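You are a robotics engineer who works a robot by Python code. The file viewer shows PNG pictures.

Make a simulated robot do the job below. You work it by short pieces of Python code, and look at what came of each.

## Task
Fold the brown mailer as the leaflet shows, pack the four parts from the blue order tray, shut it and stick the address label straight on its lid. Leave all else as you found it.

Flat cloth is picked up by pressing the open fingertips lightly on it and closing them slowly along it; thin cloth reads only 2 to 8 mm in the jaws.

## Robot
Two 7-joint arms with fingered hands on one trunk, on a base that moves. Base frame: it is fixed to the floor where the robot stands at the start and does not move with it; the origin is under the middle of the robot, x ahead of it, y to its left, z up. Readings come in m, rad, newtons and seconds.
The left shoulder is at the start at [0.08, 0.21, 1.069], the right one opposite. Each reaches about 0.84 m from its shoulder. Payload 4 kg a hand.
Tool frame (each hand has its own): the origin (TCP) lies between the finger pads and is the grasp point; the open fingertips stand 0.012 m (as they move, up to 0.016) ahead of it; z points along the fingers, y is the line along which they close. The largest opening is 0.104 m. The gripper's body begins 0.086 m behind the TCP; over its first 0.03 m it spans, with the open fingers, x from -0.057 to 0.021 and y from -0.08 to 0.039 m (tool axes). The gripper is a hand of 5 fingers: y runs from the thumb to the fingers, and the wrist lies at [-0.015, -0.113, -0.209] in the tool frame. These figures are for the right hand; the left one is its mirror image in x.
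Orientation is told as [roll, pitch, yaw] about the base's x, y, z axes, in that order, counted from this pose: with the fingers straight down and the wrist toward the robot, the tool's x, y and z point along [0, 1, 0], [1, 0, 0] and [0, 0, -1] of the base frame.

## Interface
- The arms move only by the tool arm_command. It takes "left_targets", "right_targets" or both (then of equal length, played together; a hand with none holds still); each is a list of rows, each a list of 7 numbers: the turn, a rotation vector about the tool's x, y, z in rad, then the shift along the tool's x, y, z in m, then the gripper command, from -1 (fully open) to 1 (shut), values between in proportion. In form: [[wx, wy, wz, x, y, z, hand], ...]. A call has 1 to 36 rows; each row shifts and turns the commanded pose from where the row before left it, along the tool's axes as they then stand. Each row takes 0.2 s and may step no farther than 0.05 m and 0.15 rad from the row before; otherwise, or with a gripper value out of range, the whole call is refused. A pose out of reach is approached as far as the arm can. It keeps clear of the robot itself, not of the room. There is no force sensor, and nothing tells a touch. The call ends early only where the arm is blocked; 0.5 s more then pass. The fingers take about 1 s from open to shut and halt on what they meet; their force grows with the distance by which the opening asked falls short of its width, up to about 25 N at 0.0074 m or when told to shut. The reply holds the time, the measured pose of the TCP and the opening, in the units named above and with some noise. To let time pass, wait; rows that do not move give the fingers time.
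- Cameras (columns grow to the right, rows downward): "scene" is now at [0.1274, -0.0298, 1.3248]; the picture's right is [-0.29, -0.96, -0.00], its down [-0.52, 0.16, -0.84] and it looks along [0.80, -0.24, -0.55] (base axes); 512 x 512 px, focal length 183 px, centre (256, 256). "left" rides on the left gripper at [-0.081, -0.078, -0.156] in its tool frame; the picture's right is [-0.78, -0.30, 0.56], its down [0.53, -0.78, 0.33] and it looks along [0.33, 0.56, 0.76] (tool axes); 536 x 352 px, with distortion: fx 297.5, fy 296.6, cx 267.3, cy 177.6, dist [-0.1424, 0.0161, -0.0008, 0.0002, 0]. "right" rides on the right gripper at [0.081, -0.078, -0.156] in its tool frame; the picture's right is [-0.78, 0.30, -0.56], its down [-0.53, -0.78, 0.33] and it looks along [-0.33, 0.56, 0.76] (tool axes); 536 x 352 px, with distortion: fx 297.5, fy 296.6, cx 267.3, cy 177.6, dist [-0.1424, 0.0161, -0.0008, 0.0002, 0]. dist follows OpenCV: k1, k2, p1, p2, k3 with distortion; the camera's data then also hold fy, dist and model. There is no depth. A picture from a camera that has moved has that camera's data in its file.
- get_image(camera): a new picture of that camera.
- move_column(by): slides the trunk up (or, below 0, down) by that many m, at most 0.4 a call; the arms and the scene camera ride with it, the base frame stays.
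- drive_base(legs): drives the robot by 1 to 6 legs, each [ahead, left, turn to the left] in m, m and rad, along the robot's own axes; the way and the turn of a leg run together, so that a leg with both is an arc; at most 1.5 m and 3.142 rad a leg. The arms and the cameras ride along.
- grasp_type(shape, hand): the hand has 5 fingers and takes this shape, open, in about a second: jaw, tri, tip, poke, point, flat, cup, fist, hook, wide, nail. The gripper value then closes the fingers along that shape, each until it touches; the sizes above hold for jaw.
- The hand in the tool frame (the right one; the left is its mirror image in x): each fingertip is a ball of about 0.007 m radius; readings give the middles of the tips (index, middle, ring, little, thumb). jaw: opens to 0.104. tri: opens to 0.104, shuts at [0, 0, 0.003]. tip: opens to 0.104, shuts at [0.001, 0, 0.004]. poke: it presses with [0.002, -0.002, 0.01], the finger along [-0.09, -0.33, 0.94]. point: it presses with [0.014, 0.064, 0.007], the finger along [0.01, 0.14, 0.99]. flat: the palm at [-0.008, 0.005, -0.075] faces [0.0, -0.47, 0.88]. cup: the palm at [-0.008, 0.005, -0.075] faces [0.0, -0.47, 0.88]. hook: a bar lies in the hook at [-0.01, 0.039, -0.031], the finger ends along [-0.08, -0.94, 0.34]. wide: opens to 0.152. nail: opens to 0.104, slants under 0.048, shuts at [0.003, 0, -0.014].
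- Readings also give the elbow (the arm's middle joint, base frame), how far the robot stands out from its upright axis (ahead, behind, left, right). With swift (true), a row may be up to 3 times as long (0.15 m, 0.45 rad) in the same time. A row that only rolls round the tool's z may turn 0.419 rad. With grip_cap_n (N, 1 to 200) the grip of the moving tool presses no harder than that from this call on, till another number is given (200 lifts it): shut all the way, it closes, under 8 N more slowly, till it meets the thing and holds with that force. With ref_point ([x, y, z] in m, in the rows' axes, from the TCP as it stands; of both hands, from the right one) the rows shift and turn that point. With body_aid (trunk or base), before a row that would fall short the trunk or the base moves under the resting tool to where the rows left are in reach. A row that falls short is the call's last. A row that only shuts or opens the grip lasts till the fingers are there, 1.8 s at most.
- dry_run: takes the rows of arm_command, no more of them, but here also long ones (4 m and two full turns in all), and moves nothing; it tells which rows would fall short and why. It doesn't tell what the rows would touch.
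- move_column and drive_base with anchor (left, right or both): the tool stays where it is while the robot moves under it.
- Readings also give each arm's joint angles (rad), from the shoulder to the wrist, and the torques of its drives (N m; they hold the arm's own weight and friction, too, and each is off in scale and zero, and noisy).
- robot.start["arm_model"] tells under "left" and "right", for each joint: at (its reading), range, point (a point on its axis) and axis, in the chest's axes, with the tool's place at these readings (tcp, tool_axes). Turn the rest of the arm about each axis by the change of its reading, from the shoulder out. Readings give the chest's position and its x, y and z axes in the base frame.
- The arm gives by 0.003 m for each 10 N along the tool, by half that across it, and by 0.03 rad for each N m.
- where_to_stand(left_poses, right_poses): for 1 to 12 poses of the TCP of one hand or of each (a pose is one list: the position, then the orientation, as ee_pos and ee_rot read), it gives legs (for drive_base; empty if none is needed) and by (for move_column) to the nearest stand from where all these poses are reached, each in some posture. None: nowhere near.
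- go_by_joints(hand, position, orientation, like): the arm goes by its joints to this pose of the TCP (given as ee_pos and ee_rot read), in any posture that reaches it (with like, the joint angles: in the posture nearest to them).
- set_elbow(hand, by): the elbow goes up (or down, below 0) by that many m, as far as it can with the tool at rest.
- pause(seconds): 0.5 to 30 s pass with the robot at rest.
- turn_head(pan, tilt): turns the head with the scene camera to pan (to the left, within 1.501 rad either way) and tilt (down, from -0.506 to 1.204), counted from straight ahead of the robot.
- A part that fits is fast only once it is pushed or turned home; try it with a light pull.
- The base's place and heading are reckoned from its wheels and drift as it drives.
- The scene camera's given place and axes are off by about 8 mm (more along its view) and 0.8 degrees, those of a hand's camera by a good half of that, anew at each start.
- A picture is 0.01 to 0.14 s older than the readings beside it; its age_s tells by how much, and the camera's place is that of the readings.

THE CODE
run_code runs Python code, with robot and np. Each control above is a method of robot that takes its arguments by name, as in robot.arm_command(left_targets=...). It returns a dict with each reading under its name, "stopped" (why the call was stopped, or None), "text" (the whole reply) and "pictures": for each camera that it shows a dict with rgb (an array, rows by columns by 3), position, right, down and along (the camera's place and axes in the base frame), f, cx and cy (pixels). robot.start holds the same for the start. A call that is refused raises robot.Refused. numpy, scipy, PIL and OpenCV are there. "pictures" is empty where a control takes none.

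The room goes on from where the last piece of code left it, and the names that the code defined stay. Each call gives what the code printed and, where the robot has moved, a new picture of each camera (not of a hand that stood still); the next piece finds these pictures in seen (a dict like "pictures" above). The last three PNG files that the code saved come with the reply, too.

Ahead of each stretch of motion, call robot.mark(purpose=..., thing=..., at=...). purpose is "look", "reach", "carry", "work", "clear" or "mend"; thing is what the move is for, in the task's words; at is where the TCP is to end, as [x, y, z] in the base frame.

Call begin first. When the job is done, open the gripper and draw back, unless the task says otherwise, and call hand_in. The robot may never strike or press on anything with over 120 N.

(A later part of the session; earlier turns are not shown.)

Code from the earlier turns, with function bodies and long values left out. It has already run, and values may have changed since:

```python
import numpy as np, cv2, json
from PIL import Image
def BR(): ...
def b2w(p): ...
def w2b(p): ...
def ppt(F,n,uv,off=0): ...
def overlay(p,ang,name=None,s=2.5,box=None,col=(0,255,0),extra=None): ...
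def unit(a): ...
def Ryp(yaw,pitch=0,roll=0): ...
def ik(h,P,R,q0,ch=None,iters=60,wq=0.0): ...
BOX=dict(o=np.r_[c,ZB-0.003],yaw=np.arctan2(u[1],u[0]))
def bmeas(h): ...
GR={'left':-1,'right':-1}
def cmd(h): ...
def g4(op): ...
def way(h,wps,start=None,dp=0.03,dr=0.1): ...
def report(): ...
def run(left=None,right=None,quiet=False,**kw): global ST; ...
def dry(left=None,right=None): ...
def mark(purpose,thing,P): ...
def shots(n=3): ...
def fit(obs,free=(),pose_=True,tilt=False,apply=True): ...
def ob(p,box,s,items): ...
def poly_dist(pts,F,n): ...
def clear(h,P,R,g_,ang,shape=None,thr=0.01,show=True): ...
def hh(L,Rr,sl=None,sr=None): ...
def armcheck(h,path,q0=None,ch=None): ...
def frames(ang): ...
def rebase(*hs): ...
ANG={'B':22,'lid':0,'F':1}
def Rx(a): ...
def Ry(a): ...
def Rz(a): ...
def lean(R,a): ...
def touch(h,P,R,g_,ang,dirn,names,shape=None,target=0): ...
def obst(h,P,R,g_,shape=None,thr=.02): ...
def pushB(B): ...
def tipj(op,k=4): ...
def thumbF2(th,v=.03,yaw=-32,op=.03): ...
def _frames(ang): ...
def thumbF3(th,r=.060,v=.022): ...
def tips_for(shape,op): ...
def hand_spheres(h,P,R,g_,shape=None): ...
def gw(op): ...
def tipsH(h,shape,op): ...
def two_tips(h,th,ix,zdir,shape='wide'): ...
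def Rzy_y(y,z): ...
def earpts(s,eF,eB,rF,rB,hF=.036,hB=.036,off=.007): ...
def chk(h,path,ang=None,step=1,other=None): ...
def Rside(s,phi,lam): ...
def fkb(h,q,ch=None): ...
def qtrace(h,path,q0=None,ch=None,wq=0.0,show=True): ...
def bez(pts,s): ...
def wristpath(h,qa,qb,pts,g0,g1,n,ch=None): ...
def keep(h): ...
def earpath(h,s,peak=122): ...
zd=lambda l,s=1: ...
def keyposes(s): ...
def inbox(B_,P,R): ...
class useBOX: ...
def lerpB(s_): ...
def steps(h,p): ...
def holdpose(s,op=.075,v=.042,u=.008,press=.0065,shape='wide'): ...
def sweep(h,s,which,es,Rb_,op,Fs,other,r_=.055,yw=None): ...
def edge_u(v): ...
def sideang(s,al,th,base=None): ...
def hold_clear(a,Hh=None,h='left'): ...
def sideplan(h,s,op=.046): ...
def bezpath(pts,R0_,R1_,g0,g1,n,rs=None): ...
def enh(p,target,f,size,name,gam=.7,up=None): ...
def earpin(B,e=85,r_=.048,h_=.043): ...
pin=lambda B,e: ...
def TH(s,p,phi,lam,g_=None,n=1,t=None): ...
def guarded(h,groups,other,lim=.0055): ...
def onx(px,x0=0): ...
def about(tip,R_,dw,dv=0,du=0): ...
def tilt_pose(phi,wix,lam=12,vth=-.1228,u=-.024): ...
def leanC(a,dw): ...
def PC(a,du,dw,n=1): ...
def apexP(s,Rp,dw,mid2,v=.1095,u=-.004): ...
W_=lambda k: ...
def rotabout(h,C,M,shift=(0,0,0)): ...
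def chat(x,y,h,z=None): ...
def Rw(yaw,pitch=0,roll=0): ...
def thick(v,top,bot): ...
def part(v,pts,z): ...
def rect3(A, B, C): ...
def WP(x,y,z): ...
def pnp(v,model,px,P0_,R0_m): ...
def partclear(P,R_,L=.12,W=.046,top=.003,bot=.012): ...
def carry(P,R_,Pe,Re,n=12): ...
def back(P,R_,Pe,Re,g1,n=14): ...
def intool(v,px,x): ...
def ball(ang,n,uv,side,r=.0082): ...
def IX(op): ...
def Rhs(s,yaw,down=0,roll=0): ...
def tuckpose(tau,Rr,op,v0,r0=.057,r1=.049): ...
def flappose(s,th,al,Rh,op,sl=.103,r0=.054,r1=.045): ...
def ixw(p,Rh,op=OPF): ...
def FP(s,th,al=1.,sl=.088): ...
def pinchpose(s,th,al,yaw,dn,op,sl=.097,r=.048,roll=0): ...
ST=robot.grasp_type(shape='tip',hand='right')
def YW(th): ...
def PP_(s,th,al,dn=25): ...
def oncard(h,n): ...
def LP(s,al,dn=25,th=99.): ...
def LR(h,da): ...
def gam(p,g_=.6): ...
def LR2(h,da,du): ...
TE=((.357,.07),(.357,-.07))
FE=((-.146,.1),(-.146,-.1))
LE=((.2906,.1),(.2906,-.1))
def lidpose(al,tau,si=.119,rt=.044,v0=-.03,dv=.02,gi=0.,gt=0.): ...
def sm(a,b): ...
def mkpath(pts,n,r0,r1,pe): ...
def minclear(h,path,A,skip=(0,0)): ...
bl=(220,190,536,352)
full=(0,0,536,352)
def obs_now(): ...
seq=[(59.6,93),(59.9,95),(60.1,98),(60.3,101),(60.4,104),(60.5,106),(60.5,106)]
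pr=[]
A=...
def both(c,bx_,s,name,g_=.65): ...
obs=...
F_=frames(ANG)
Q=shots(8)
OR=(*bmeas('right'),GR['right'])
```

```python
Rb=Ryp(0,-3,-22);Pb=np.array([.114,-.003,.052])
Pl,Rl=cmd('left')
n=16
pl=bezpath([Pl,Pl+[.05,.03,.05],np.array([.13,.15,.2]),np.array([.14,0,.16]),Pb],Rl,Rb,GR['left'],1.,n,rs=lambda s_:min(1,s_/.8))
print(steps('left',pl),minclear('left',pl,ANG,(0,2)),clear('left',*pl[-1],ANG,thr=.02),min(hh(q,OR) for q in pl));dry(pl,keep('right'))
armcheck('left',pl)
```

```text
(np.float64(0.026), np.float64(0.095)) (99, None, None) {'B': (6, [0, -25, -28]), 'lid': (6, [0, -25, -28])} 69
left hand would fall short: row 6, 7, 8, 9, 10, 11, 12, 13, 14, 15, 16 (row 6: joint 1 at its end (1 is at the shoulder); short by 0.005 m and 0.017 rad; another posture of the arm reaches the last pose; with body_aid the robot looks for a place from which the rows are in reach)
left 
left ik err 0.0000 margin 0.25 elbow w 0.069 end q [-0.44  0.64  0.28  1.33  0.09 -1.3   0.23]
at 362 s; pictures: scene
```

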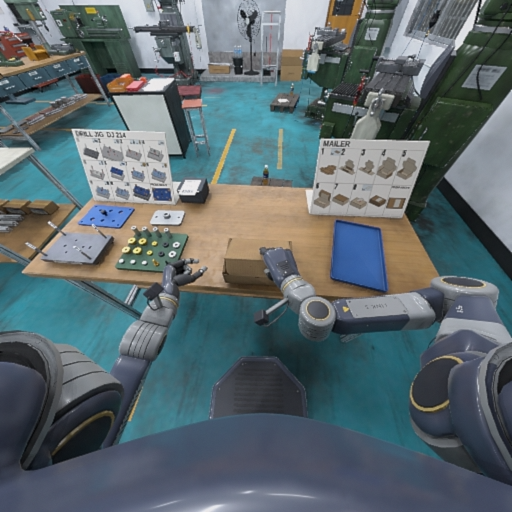

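```python
import io,contextlib
def dtxt(left=None,right=None):
    b=io.StringIO()
    with contextlib.redirect_stdout(b): dry(left,right)
    return b.getvalue()[:130].replace('\n',' ')
V={}
for nm,c1,r0,r1 in (('a',[.05,.03,.05],.2,.95),('b',[.1,-.01,.0],.0,.8),('c',[.1,-.01,.0],.2,.95),('d',[.0,.02,.03],0,.55),('e',[.12,.0,.02],.35,1.)):
    V[nm]=bezpath([Pl,Pl+c1,np.array([.13,.15,.17]),np.array([.14,0,.16]),Pb],Rl,Rb,GR['left'],1.,n,rs=lambda s_:np.clip((s_-r0)/(r1-r0),0,1))
    print(nm,steps('left',V[nm]),minclear('left',V[nm],ANG,(0,2)),dtxt(V[nm],keep('right')))
```

```text
a (np.float64(0.026), np.float64(0.101)) (99, None, None) every row is in reach left  
b (np.float64(0.026), np.float64(0.095)) (99, None, None) left hand would fall short: row 6, 7, 8, 9, 10, 11, 12, 13, 14, 15, 16 (row 6: joint 1 at its end (1 is at the shoulder); short by
c (np.float64(0.026), np.float64(0.101)) (99, None, None) every row is in reach left  
d (np.float64(0.027), np.float64(0.138)) (99, None, None) left hand would fall short: row 6, 7, 8, 9, 10, 11, 12, 13, 14, 15 (row 6: joint 1 at its end (1 is at the shoulder); short by 0.0
e (np.float64(0.03), np.float64(0.116)) (99, None, None) every row is in reach left
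at 362 s; pictures: scene
```

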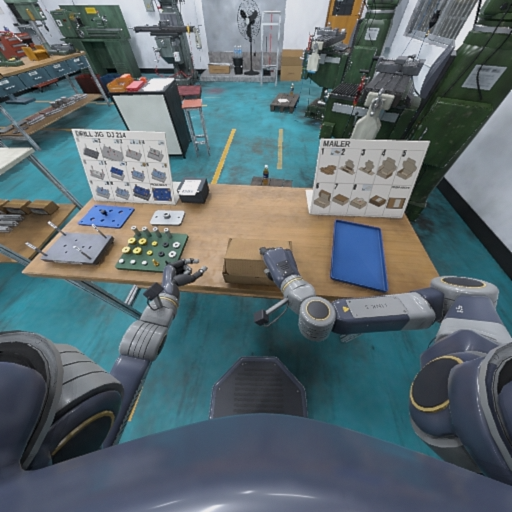

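```python
qtrace('left',V['c'],wq=.15);print([obst('left',*q,thr=.05) for q in V['c']]);print(np.round(w2b(np.array([[.62,.03,.9],[.825,.03,.9]])),3))
```

```text
0 [-0.42 -0.56  0.37  2.26 -0.01 -0.47  1.54] e 0.000 [-0.57  0.24  0.12]
1 [-0.42 -0.43  0.37  2.21  0.04 -0.55  1.45] e 0.000 [-0.54  0.23  0.1 ]
2 [-0.41 -0.31  0.37  2.16  0.04 -0.61  1.4 ] e 0.000 [-0.51  0.21  0.09]
3 [-0.47 -0.17  0.47  2.11  0.15 -0.72  1.21] e 0.000 [-0.47  0.2   0.08]
4 [-0.49 -0.02  0.54  2.06  0.23 -0.85  1.01] e 0.000 [-0.43  0.18  0.07]
5 [-0.48  0.12  0.55  1.99  0.26 -0.98  0.85] e 0.000 [-0.4   0.16  0.07]
6 [-0.45  0.24  0.53  1.93  0.25 -1.08  0.73] e 0.000 [-0.36  0.15  0.07]
7 [-0.43  0.34  0.5   1.86  0.22 -1.15  0.64] e 0.000 [-0.33  0.14  0.08]
8 [-0.41  0.43  0.45  1.78  0.2  -1.22  0.58] e 0.000 [-0.31  0.14  0.09]
9 [-0.39  0.5   0.4   1.71  0.17 -1.26  0.52] e 0.000 [-0.29  0.13  0.1 ]
10 [-0.38  0.56  0.34  1.63  0.15 -1.3   0.48] e 0.000 [-0.28  0.13  0.1 ]
11 [-0.37  0.6   0.29  1.56  0.14 -1.32  0.43] e 0.000 [-0.26  0.13  0.11]
12 [-0.36  0.64  0.24  1.49  0.13 -1.34  0.39] e 0.000 [-0.26  0.13  0.12]
13 [-0.35  0.66  0.2   1.42  0.13 -1.35  0.35] e 0.000 [-0.25  0.13  0.12]
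14 [-0.35  0.67  0.15  1.35  0.14 -1.35  0.3 ] e 0.000 [-0.25  0.13  0.12]
15 [-0.35  0.63  0.13  1.33  0.14 -1.3   0.29] e 0.000 [-0.26  0.13  0.11]
[{}, {}, {}, {}, {}, {}, {}, {}, {}, {}, {}, {}, {}, {}, {}, {}]
[[-0.053  0.308  0.05 ]
 [ 0.152  0.313  0.05 ]]
at 362 s; pictures: none, as the robot has not moved
```

```python
mark('reach','mailer rear wall (to steady it)',Pb)
run(V['c'],keep('right'))
Q=shots(4)
overlay(gam(Q['left'],.7),None,'l0.png',s=2);overlay(gam(Q['left'],.7),ANG,'l.png',s=2);overlay(gam(Q['right'],.6),ANG,'r.png',s=2)
```

```text
left tcp [ 0.1103 -0.006   0.049 ] err mm [-3.7 -3.  -3. ] rot [-0.3  0.2 -0.1] gap 0.0002 ix [ 0.1153 -0.0097  0.0462] th [ 0.1078 -0.0041  0.0462]
    q [-0.581, 0.653, 0.496, 1.361, 0.01, -1.318, 0.148] tq [-0.19, 9.83, -2.7, 5.16, 0.3, 0.72, 0.01] elb [-0.27  0.09  0.12]
right tcp [-0.0552 -0.0225  0.1243] err mm [-2.5 -0.3  0.4] rot [0.3 0.2 0. ] gap 0.0416 ix [-0.0331 -0.0121  0.1387] th [-0.0742 -0.0314  0.1044]
    q [0.773, 1.049, -2.164, 2.225, -0.531, -1.243, 1.578] tq [0.18, 6.96, 3.47, 3.18, -1.28, 0.03, 0.08] elb [-0.2  -0.43  0.23]
at 366 s; pictures: scene, left, l0.png, l.png, r.png
```

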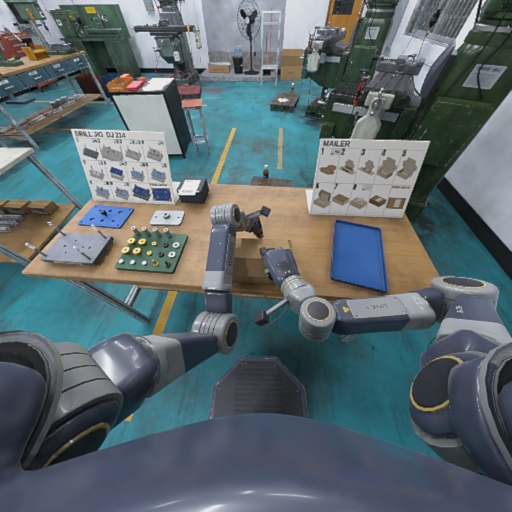

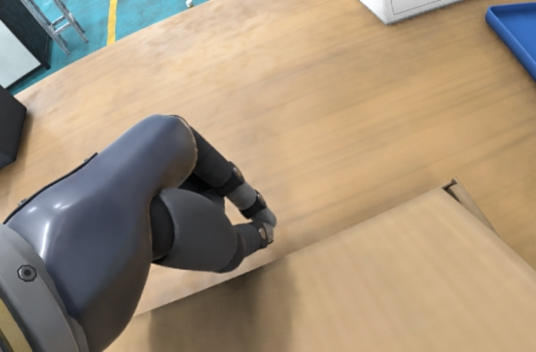

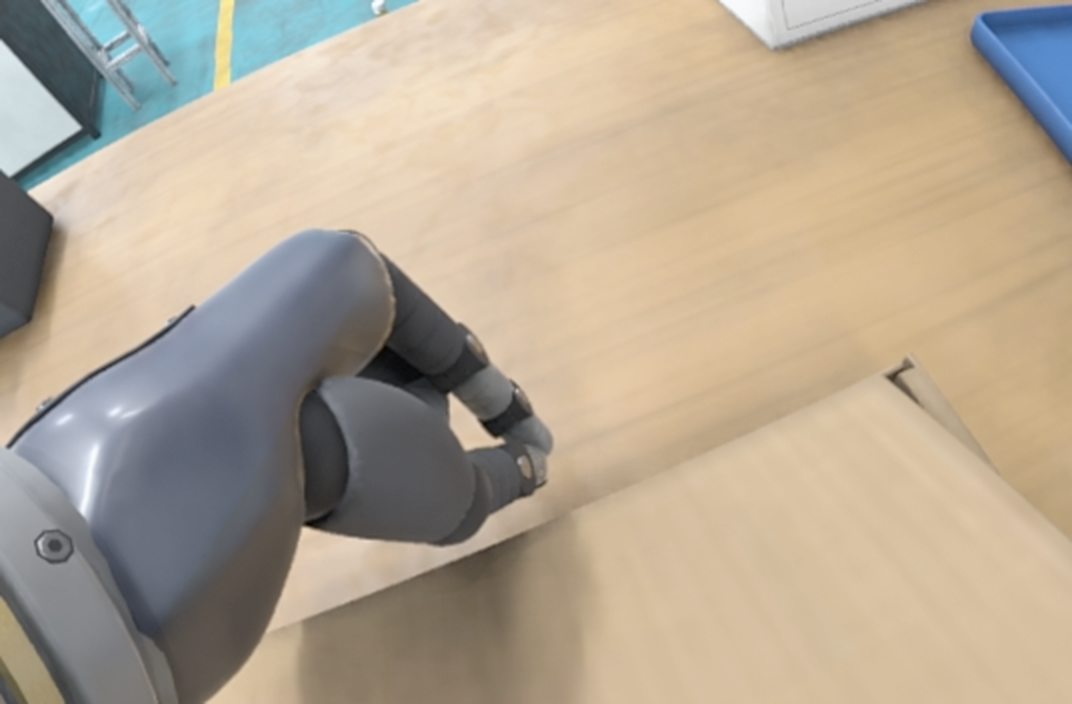

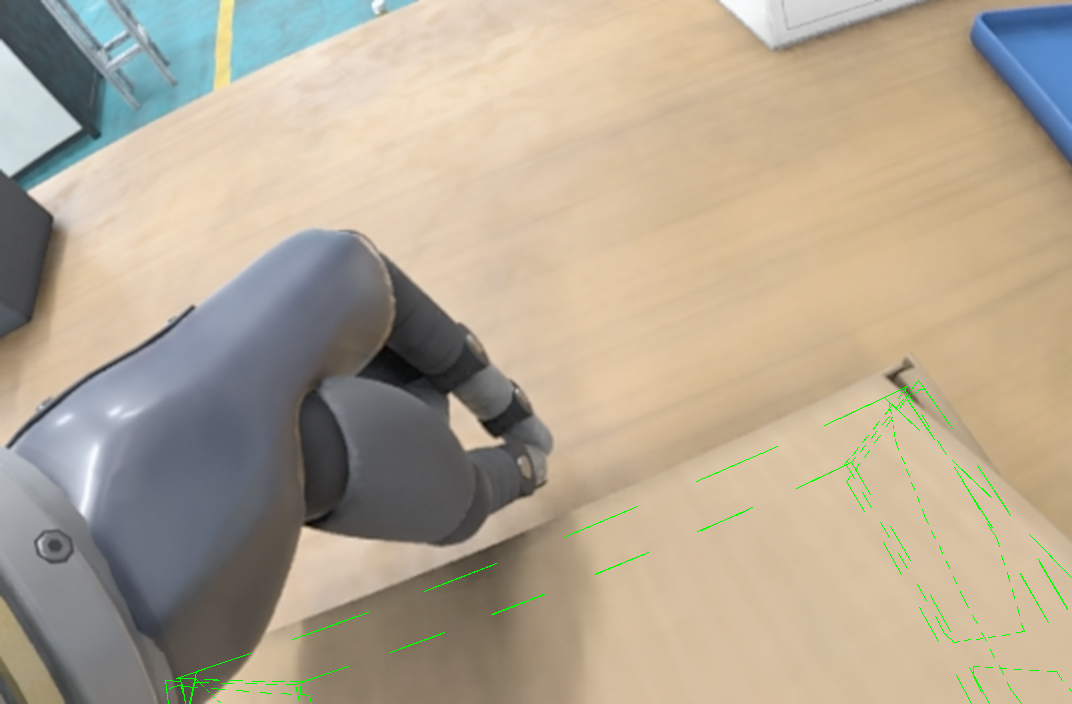

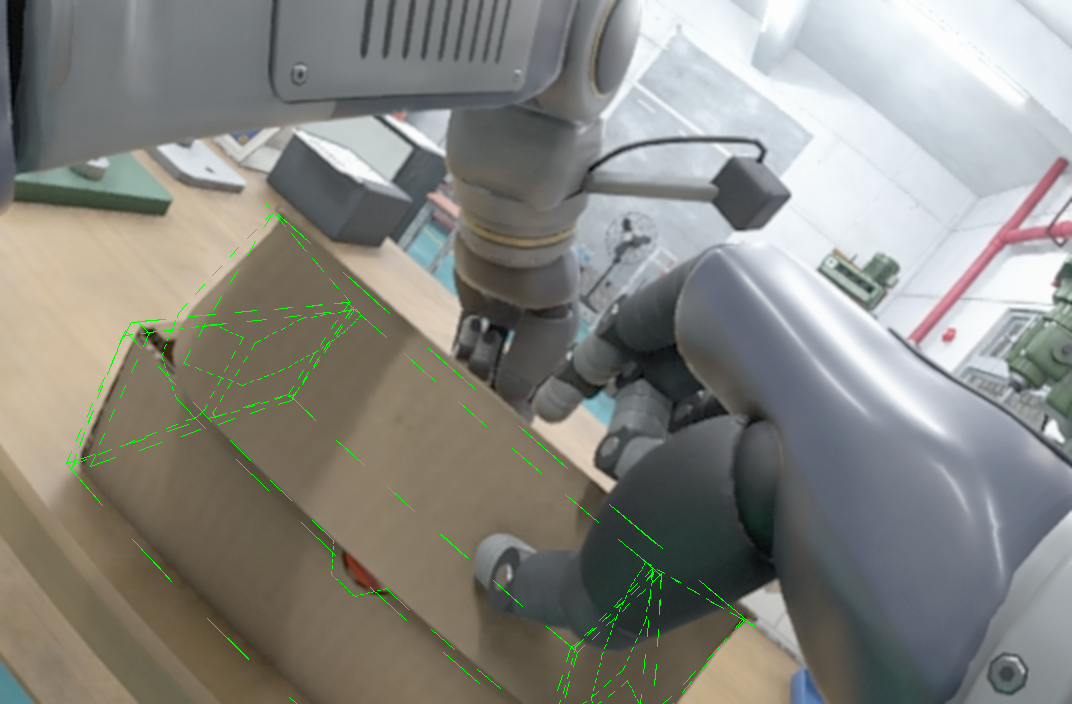

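```python
Q=shots(8)
overlay(gam(Q['right'],.5),None,'r.png',s=6,box=(30,140,250,330))
overlay(gam(Q['scene'],.6),None,'s.png',s=10,box=(205,215,305,305))
```

```text
at 366 s; pictures: r.png, s.png
```

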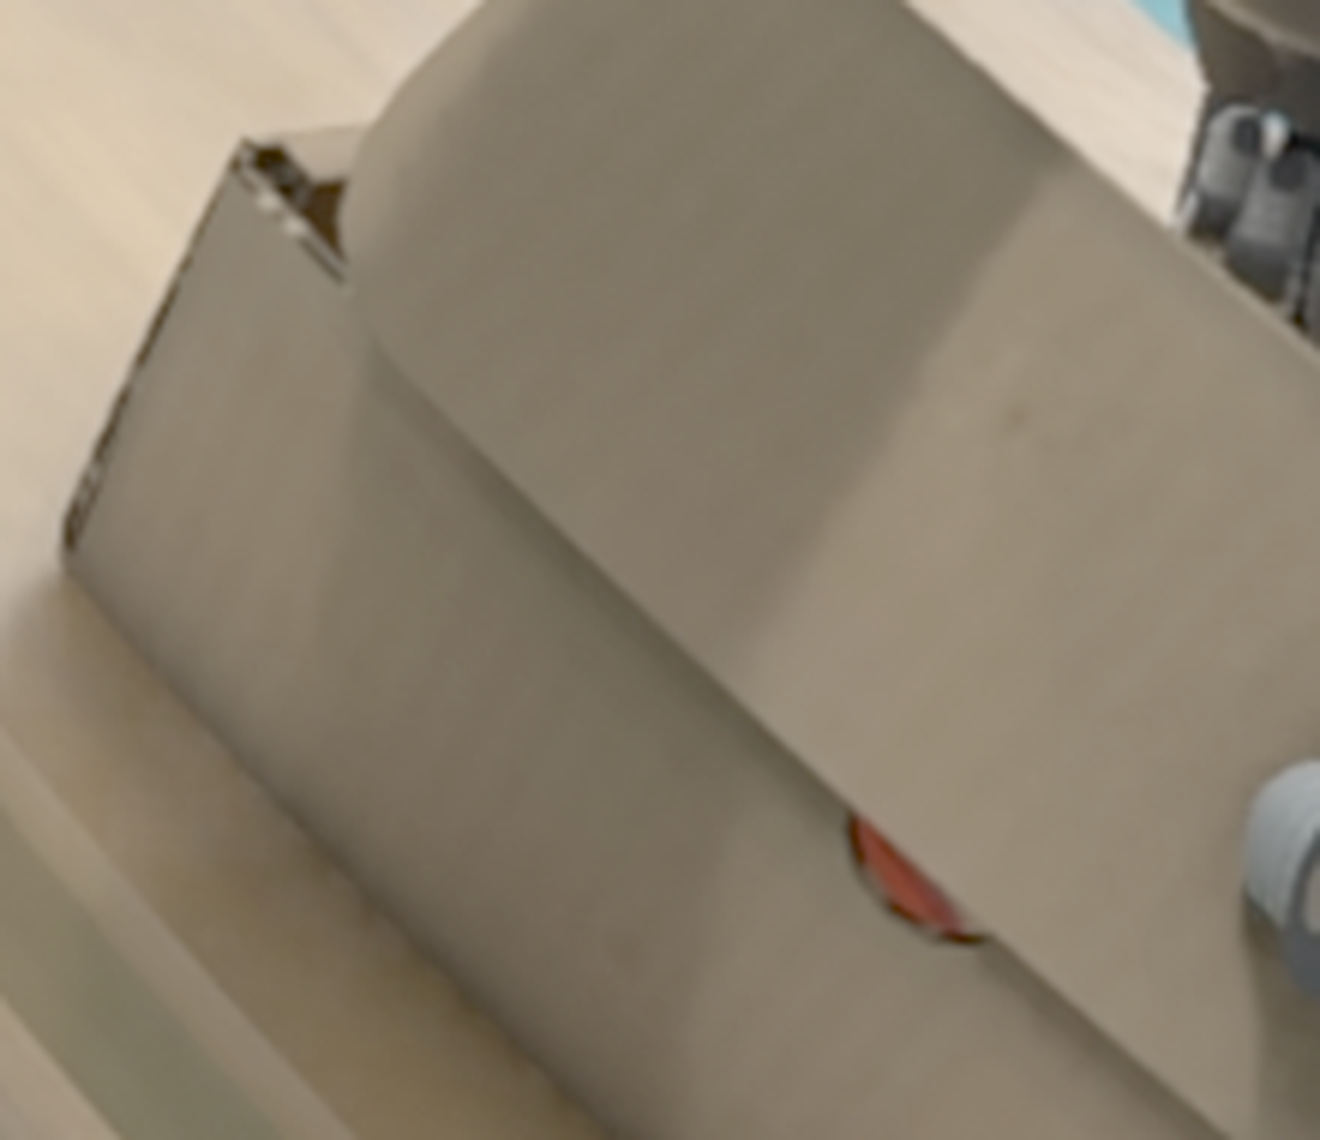

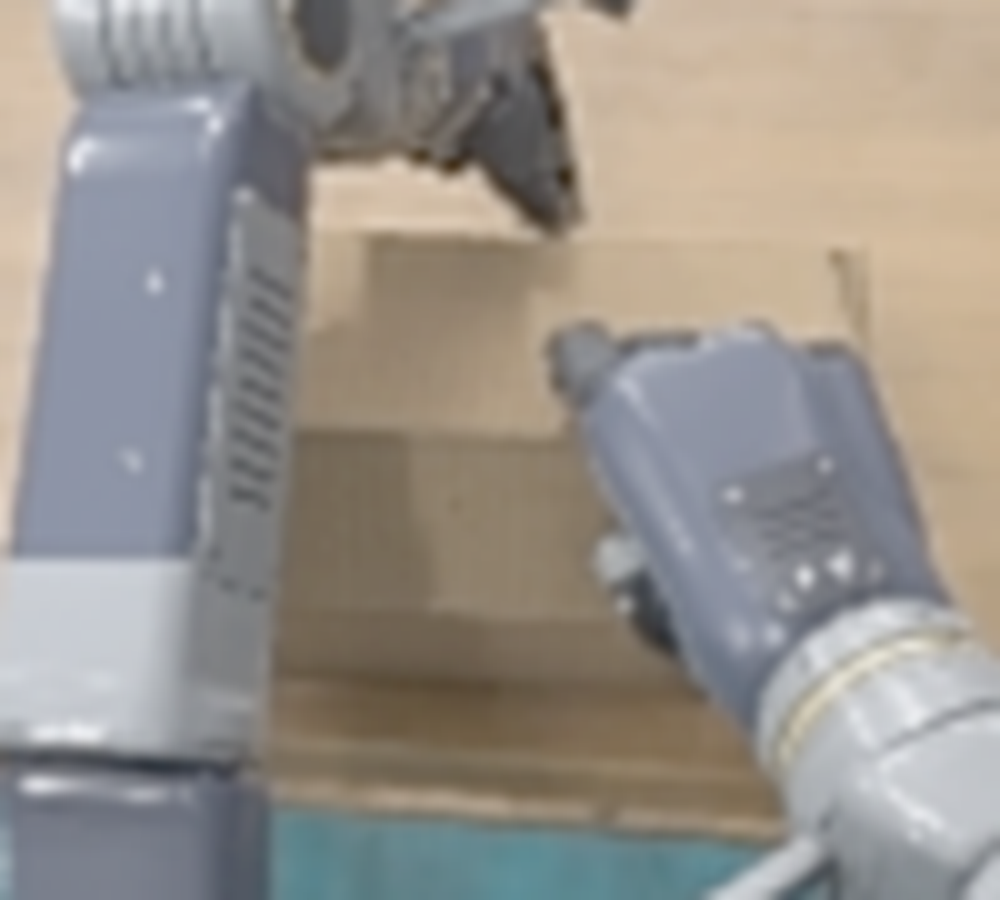

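```python
b5=(30,140,250,330)
obs=ob(Q['right'],b5,6,[((450,412),'tuck',TE,0),((1200,1105),'tuck',TE,0),((270,195),'F',FE,0),((335,268),'F',FE,0),((66,548),'SL',(-.0746,.1154),0),((246,142),'TL',(-.0715,.187),0),((920,925),'F',((-.135,.1),(-.135,-.1)),0)])
obs+=ob(Q['right'],full,2,[((274,208),'lid',(.2906,.1044),0),((753,617),'lid',(.2906,-.1044),0)])
obs+=ob(Q['left'],full,2,[((907,358),'TR',(.072,-.187),0),((300,622),'B',((.1453,.1),(.1453,-.1)),-.0013),((700,455),'B',((.1453,.1),(.1453,-.1)),-.0013)])
fit(obs,free=('F','lid','tuck'),apply=True)
def state():
    F_=frames(ANG);P,R=bmeas('right');t=np.array(ST['right_fingertips']);T=P+R@t[4];I=P+R@t[0];E=ppt(F_,'lid',(.2906,0),0);tip=ppt(F_,'tuck',(.357,0),0);d=unit(tip-E)
    print('al %.1f tau %.1f F %.1f'%(ANG['lid']+ANG['B']-90,ANG['tuck'],ANG['F']),'tip',np.round(tip,4),'F top',np.round(ppt(F_,'F',(-.146,0),0),4),'edge',np.round(E,4),'thumb',np.round(T,4),'r %.4f off %.4f'%((T-E)@d,(T-E)@np.array([d[2],0,-d[0]])),'ix',np.round(I,4))
state();report();print(clear('left',*bmeas('left'),1.,ANG))
```

```text
shift mm (box) [ 5.2 -1.   0. ] dyaw 1.32 tilt [-0. -0.] {'F': np.float64(86.9), 'lid': np.float64(65.6), 'tuck': np.float64(95.5)} res [-0.6  0.6 -0.3  0.3 -3.1  1.8  3.3 -0.7 -0.   0.1  0.4  1.4  0.8 -0.8
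  4.2  1.4  2.3]
al 65.5 tau 95.5 F 86.9 tip [-0.0792  0.      0.0697] F top [-0.0784  0.      0.0728] edge [-0.0575  0.      0.1324] thumb [-0.0801 -0.0285  0.1044] r 0.0338 off 0.0122 ix [-0.0385 -0.0102  0.1387]
left tcp [ 0.105  -0.0075  0.049 ] err mm [-3.8 -2.9 -3. ] rot [-0.3  0.2 -0.1] gap 0.0002 ix [ 0.1099 -0.0112  0.0462] th [ 0.1025 -0.0054  0.0462]
    q [-0.581, 0.653, 0.496, 1.361, 0.01, -1.318, 0.148] tq [-0.19, 9.83, -2.7, 5.16, 0.3, 0.72, 0.01] elb [-0.27  0.1   0.12]
right tcp [-0.0609 -0.0201  0.1243] err mm [-2.5 -0.2  0.4] rot [0.3 0.2 0. ] gap 0.0416 ix [-0.0385 -0.0102  0.1387] th [-0.0801 -0.0285  0.1044]
    q [0.773, 1.049, -2.164, 2.225, -0.531, -1.243, 1.578] tq [0.18, 6.96, 3.47, 3.18, -1.28, 0.03, 0.08] elb [-0.21 -0.42  0.23]
{'B': (-3, [0, -25, -28]), 'lid': (-3, [0, -25, -28])}
at 366 s; pictures: none, as the robot has not moved
```

```python
Pl,Rl=cmd('left');Pr,Rr=cmd('right')
pl=way('left',[(Pl+[-.003,0,-.008],Rl,1.,2)])
pr=keep('right')+way('right',[(Pr+[.007,0,.018],Rr,None,4)])
mark('mend','mailer tuck (slipped outside the front wall)',pr[-1][0])
run(pl,pr)
Q=shots(4)
overlay(gam(Q['left'],.7),ANG,'l.png',s=2);overlay(gam(Q['right'],.6),ANG,'r.png',s=2)
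```

```text
left tcp [ 0.1049 -0.0067  0.0429] err mm [-0.9 -2.2 -1.1] rot [-0.2  0.3 -0.2] gap 0.0002 ix [ 0.1098 -0.0104  0.04  ] th [ 0.1024 -0.0046  0.0401]
    q [-0.581, 0.637, 0.497, 1.36, 0.017, -1.306, 0.145] tq [0.37, 8.83, -2.21, 5.1, 0.16, 0.43, -0.05] elb [-0.27  0.1   0.12]
right tcp [-0.0537 -0.0216  0.1414] err mm [-2.3 -1.7 -0.5] rot [ 0.4  0.2 -0.1] gap 0.0412 ix [-0.0312 -0.0118  0.1558] th [-0.0729 -0.0299  0.1215]
    q [0.764, 1.079, -2.087, 2.248, -0.447, -1.236, 1.536] tq [0.74, 7.22, 3.66, 2.69, -1.37, -0.13, 0.03] elb [-0.21 -0.42  0.24]
at 368 s; pictures: scene, right, left, l.png, r.png
```

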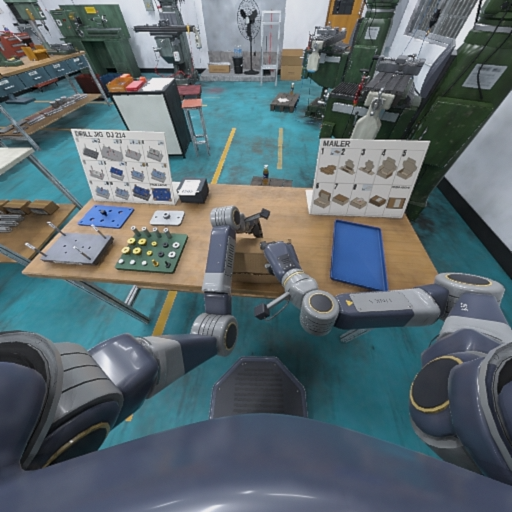

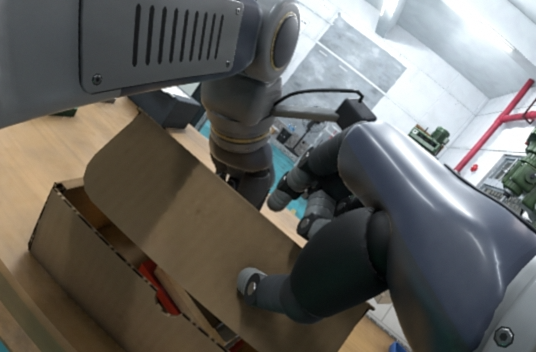

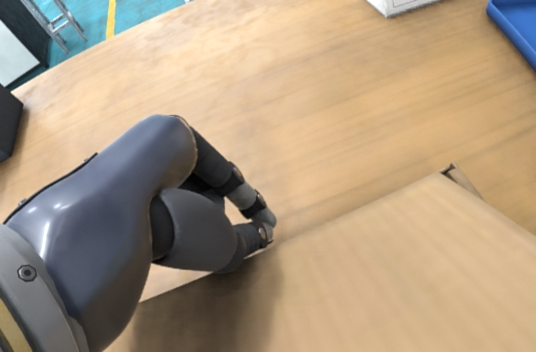

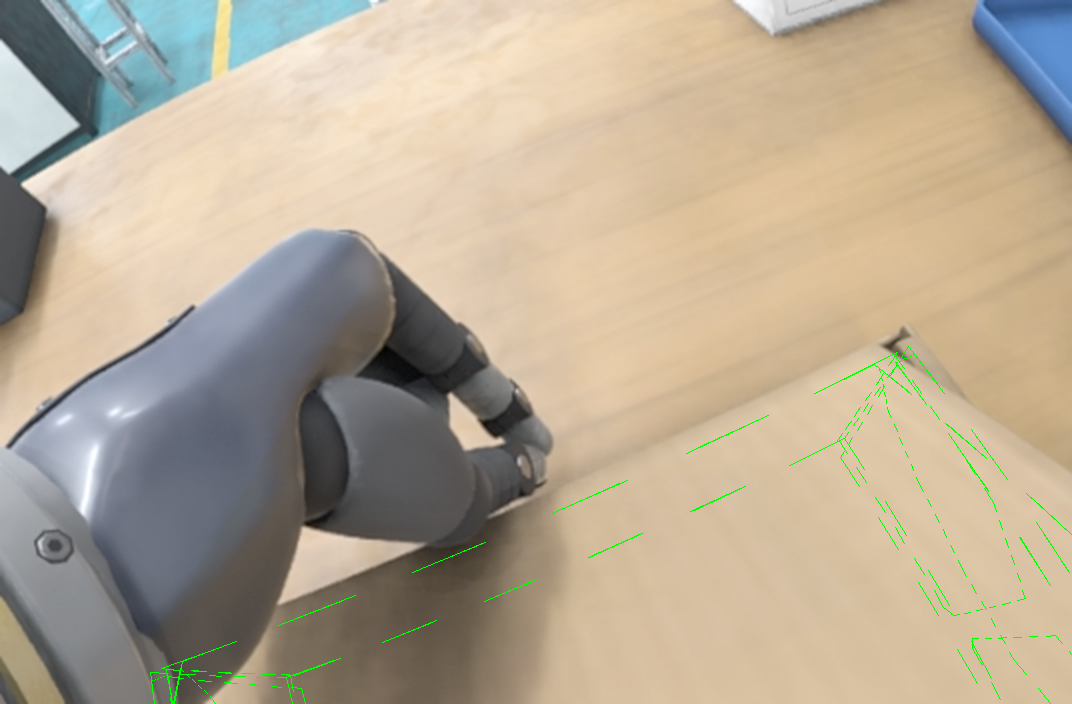

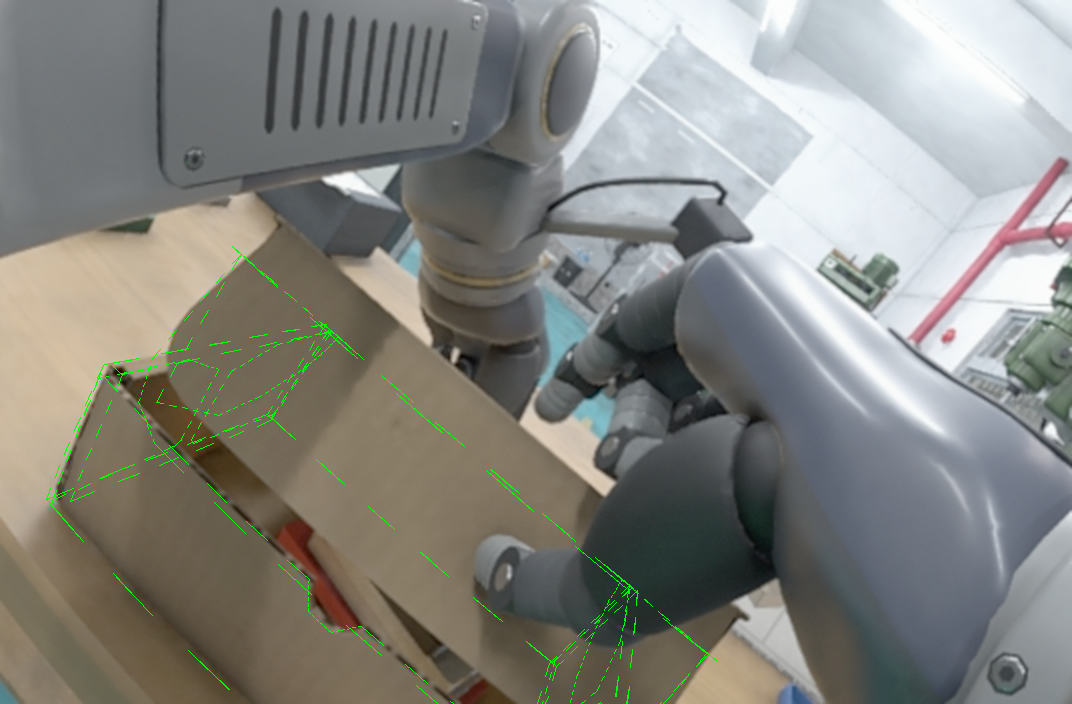

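```python
Pl,Rl=cmd('left');Pr,Rr=cmd('right')
pl=way('left',[(Pl+[-.003,0,-.002],Rl,1.,1)])
pr=way('right',[(Pr+[.012,0,.0],Rr,None,4)])
mark('work','mailer tuck',pr[-1][0])
run(pl,pr)
Q=shots(4)
overlay(gam(Q['left'],.7),ANG,'l.png',s=2);overlay(gam(Q['right'],.6),None,'r.png',s=2)
```

```text
left tcp [ 0.1025 -0.0054  0.0431] err mm [-0.3 -0.9  1.1] rot [-0.2  0.5 -0.1] gap 0.0002 ix [ 0.1074 -0.0092  0.0402] th [ 0.1026 -0.0019  0.0409]
    q [-0.604, 0.639, 0.529, 1.368, 0.003, -1.311, 0.136] tq [-0.66, 7.22, -2.32, 4.02, 0.27, -0.45, -0.17] elb [-0.27  0.1   0.12]
right tcp [-0.0438 -0.0201  0.1418] err mm [-4.4 -0.2 -0.2] rot [0.5 0.5 0. ] gap 0.0407 ix [-0.0213 -0.0102  0.1561] th [-0.0631 -0.0284  0.122 ]
    q [0.763, 1.091, -2.056, 2.224, -0.419, -1.203, 1.534] tq [0.58, 7.82, 4.07, 2.38, -1.43, -0.24, -0.04] elb [-0.21 -0.42  0.24]
at 369 s; pictures: scene, right, l.png, r.png
```

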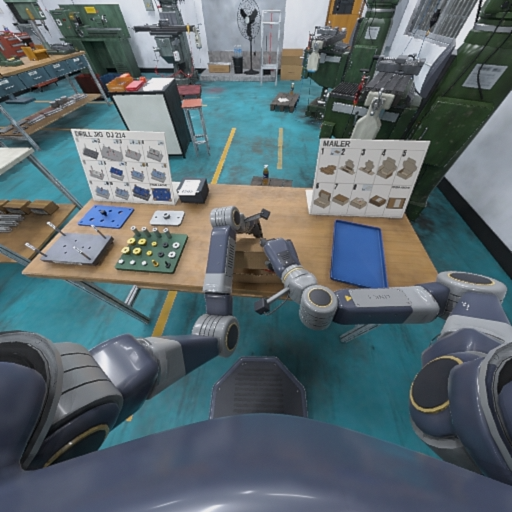

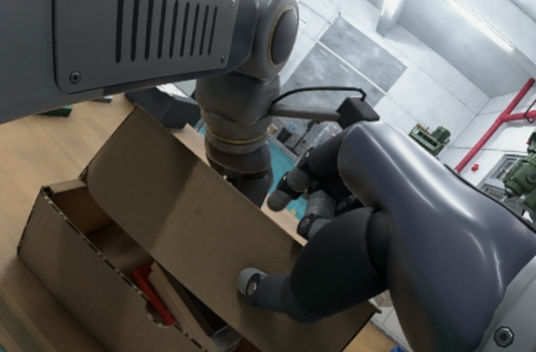

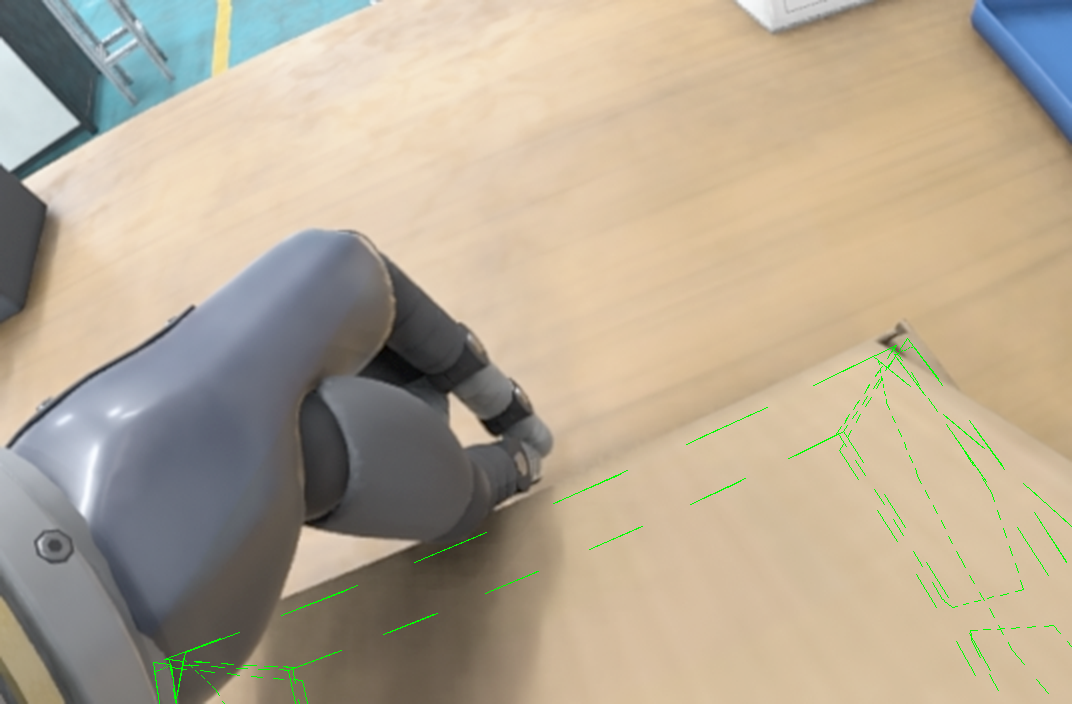

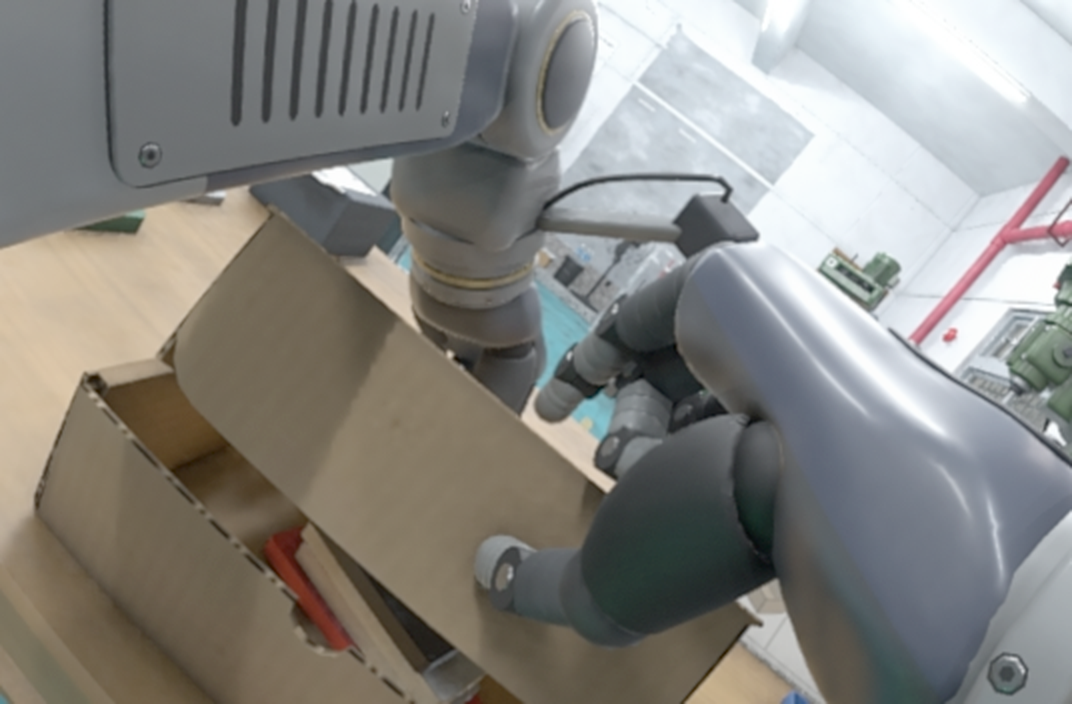

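```python
ANG.update(lid=57,tuck=106)
obs=ob(Q['right'],full,2,[((269,208),'lid',(.2906,.1044),0),((760,622),'lid',(.2906,-.1044),0),((250,466),'tuck',TE,0),((500,686),'tuck',TE,0),((130,437),'F',FE,0),((265,570),'F',FE,0),((400,693),'F',FE,0),((37,503),'SL',(-.0746,.1154),0),((86,373),'TL',(-.0715,.187),0),((225,262),'tuck',((.2906,.1),(.337,.1)),0),((715,672),'tuck',((.2906,-.1),(.337,-.1)),0),((310,640),'F',((-.135,.1),(-.135,-.1)),0)])
obs+=ob(Q['left'],full,2,[((902,321),'TR',(.072,-.187),0),((300,593),'B',((.1453,.1),(.1453,-.1)),-.0013),((700,418),'B',((.1453,.1),(.1453,-.1)),-.0013)])
fit(obs[:12],free=('F','lid','tuck'),apply=False)
fit(obs,free=('F','lid','tuck','B'),apply=True)
state();overlay(gam(Q['right'],.6),ANG,'r.png',s=2)
```

```text
shift mm (box) [ 1.   0.1 -0. ] dyaw -0.21 tilt [ 0. -0.] {'F': np.float64(86.4), 'lid': np.float64(56.7), 'tuck': np.float64(102.7)} res [-0.9 -2.6  1.5  0.4 -0.8 -1.1  0.5 -0.1  0.7 -2.6  2.8  4.2 -1.2  1.4
 -2.8 -1.4]
shift mm (box) [ 4.  -0.1  0. ] dyaw 0.69 tilt [-0. -0.] {'F': np.float64(84.3), 'lid': np.float64(56.3), 'tuck': np.float64(99.6), 'B': np.float64(90.6)} res [-0.2 -1.1  1.2 -1.2 -1.9 -0.8 -0.6 -0.3  1.4 -0.3  3.6  6.7 -0.2  2.2
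 -2.9 -0.8 -1.7  5.6 -0.7  0.1]
al 56.9 tau 99.6 F 84.3 tip [-0.0744  0.      0.0907] F top [-0.0817  0.      0.0725] edge [-0.0479  0.      0.1516] thumb [-0.0674 -0.0276  0.122 ] r 0.0349 off 0.0061 ix [-0.0254 -0.0099  0.1561]
at 369 s; pictures: r.png
```

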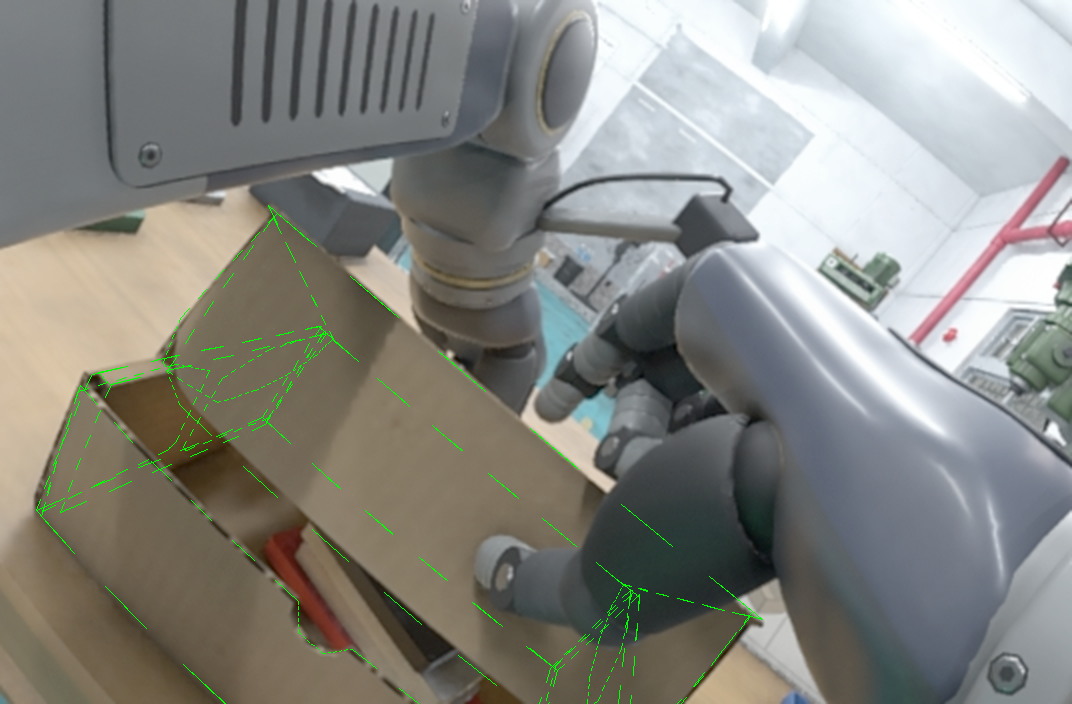

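```python
Pr,Rr=cmd('right')
pr=way('right',[(Pr+[-.0015,0,-.013],Rr,None,3),(Pr+[-.0035,0,-.028],Rr,None,3)])
mark('work','mailer lid (tuck into the front wall)',pr[-1][0])
run(keep('left'),pr)
Q=shots(4)
ANG.update(lid=67,tuck=105)
overlay(gam(Q['right'],.6),None,'r0.png',s=2);overlay(gam(Q['right'],.6),ANG,'r.png',s=2)
```

```text
left tcp [ 0.0978 -0.0076  0.0436] err mm [-0.9 -2.   1.6] rot [-0.2  0.4 -0.2] gap 0.0002 ix [ 0.1027 -0.0115  0.0407] th [ 0.098  -0.0041  0.0414]
    q [-0.606, 0.639, 0.527, 1.372, 0.003, -1.316, 0.138] tq [-0.5, 7.18, -2.3, 4.37, 0.26, -0.12, -0.15] elb [-0.28  0.09  0.12]
right tcp [-0.0499 -0.0188  0.1155] err mm [-2.8  0.5  1.5] rot [ 0.4  0.2 -0. ] gap 0.0399 ix [-0.0274 -0.0093  0.1299] th [-0.0677 -0.0265  0.0951]
    q [0.778, 1.051, -2.143, 2.173, -0.522, -1.183, 1.592] tq [0.55, 6.65, 3.31, 2.43, -1.24, -0.2, 0.06] elb [-0.22 -0.42  0.23]
at 371 s; pictures: scene, right, r0.png, r.png
```

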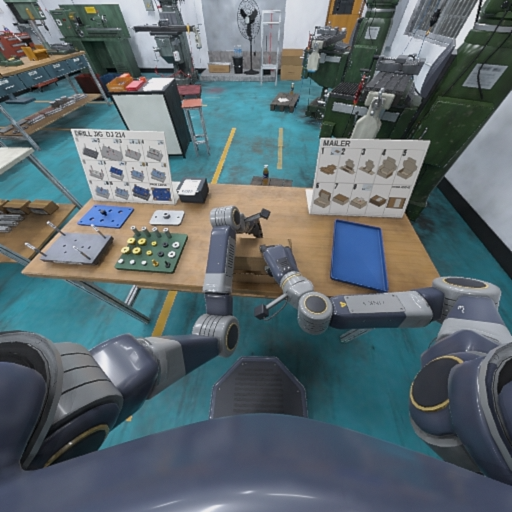

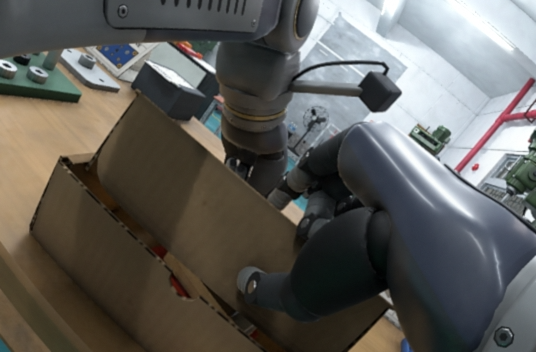

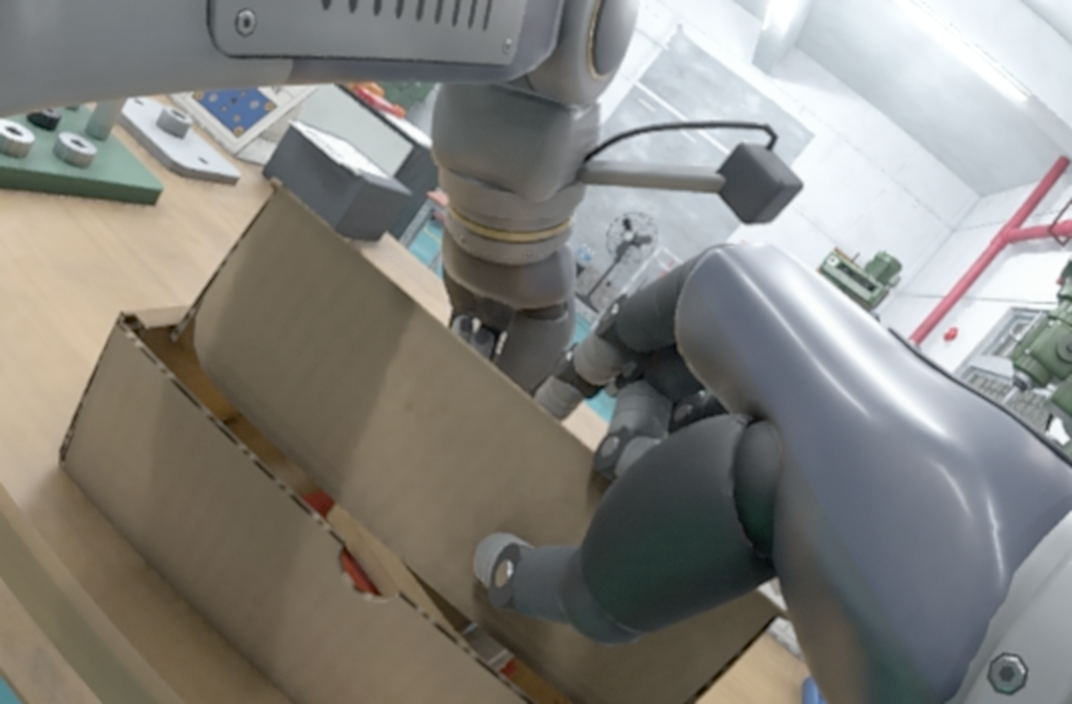

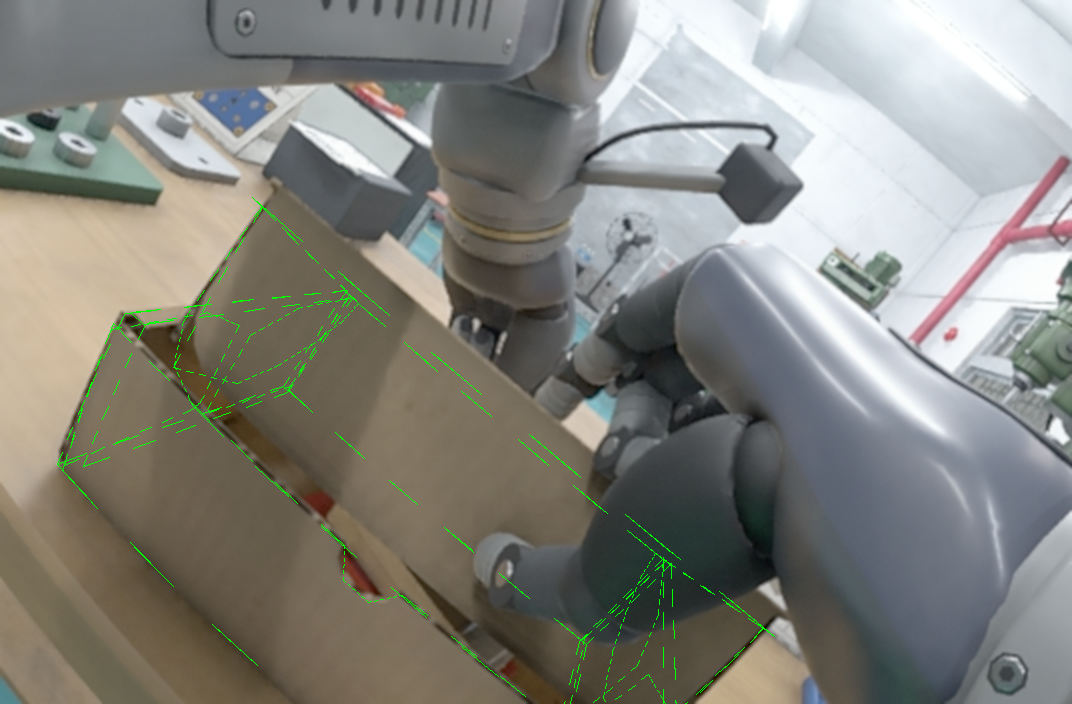

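```python
ANG.update(lid=63,tuck=107)
obs=ob(Q['right'],full,2,[((272,180),'lid',(.2906,.1044),0),((785,617),'lid',(.2906,-.1044),0),((260,433),'tuck',TE,0),((550,688),'tuck',TE,0),((160,368),'F',FE,0),((300,502),'F',FE,0),((500,675),'F',FE,0),((62,458),'SL',(-.0746,.1154),0),((122,313),'TL',(-.0715,.187),0),((230,250),'tuck',((.2906,.1),(.337,.1)),0),((725,668),'tuck',((.2906,-.1),(.337,-.1)),0)])
fit(obs,free=('F','lid','tuck'),pose_=False,apply=True);state()
P,R=bmeas('right');t=np.array(ST['right_fingertips']);I0=P+R@t[0];T0=P+R@t[4];Hg=ppt(frames(ANG),'lid',(.1453,0),0);al0=ANG['lid']+ANG['B']-90
print('hinge',Hg,'index s,off',(I0-Hg)@np.array([-np.sin(np.radians(al0)),0,np.cos(np.radians(al0))]),(I0-Hg)@np.array([np.cos(np.radians(al0)),0,np.sin(np.radians(al0))]),t[0],t[4])
```

```text
shift mm (box) [-0.  0.  0.] dyaw -0.0 tilt [ 0. -0.] {'F': np.float64(84.8), 'lid': np.float64(64.0), 'tuck': np.float64(107.8)} res [-1.   0.4  2.1 -0.7 -1.8  0.2 -0.4 -0.2  0.5 -2.3  3.   5.2 -0.1  2.1
 -1.9]
al 64.6 tau 107.8 F 84.8 tip [-0.0662  0.      0.0686] F top [-0.081   0.      0.0726] edge [-0.0575  0.      0.1345] thumb [-0.0677 -0.0265  0.0951] r 0.0404 off 0.0049 ix [-0.0274 -0.0093  0.1299]
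hinge [0.07383099 0.         0.07219582] index s,off 0.11614467060336416 0.008766704940723196 [0.     0.0281 0.0041] [-0.0002 -0.0279  0.0038]
at 371 s; pictures: none, as the robot has not moved
```

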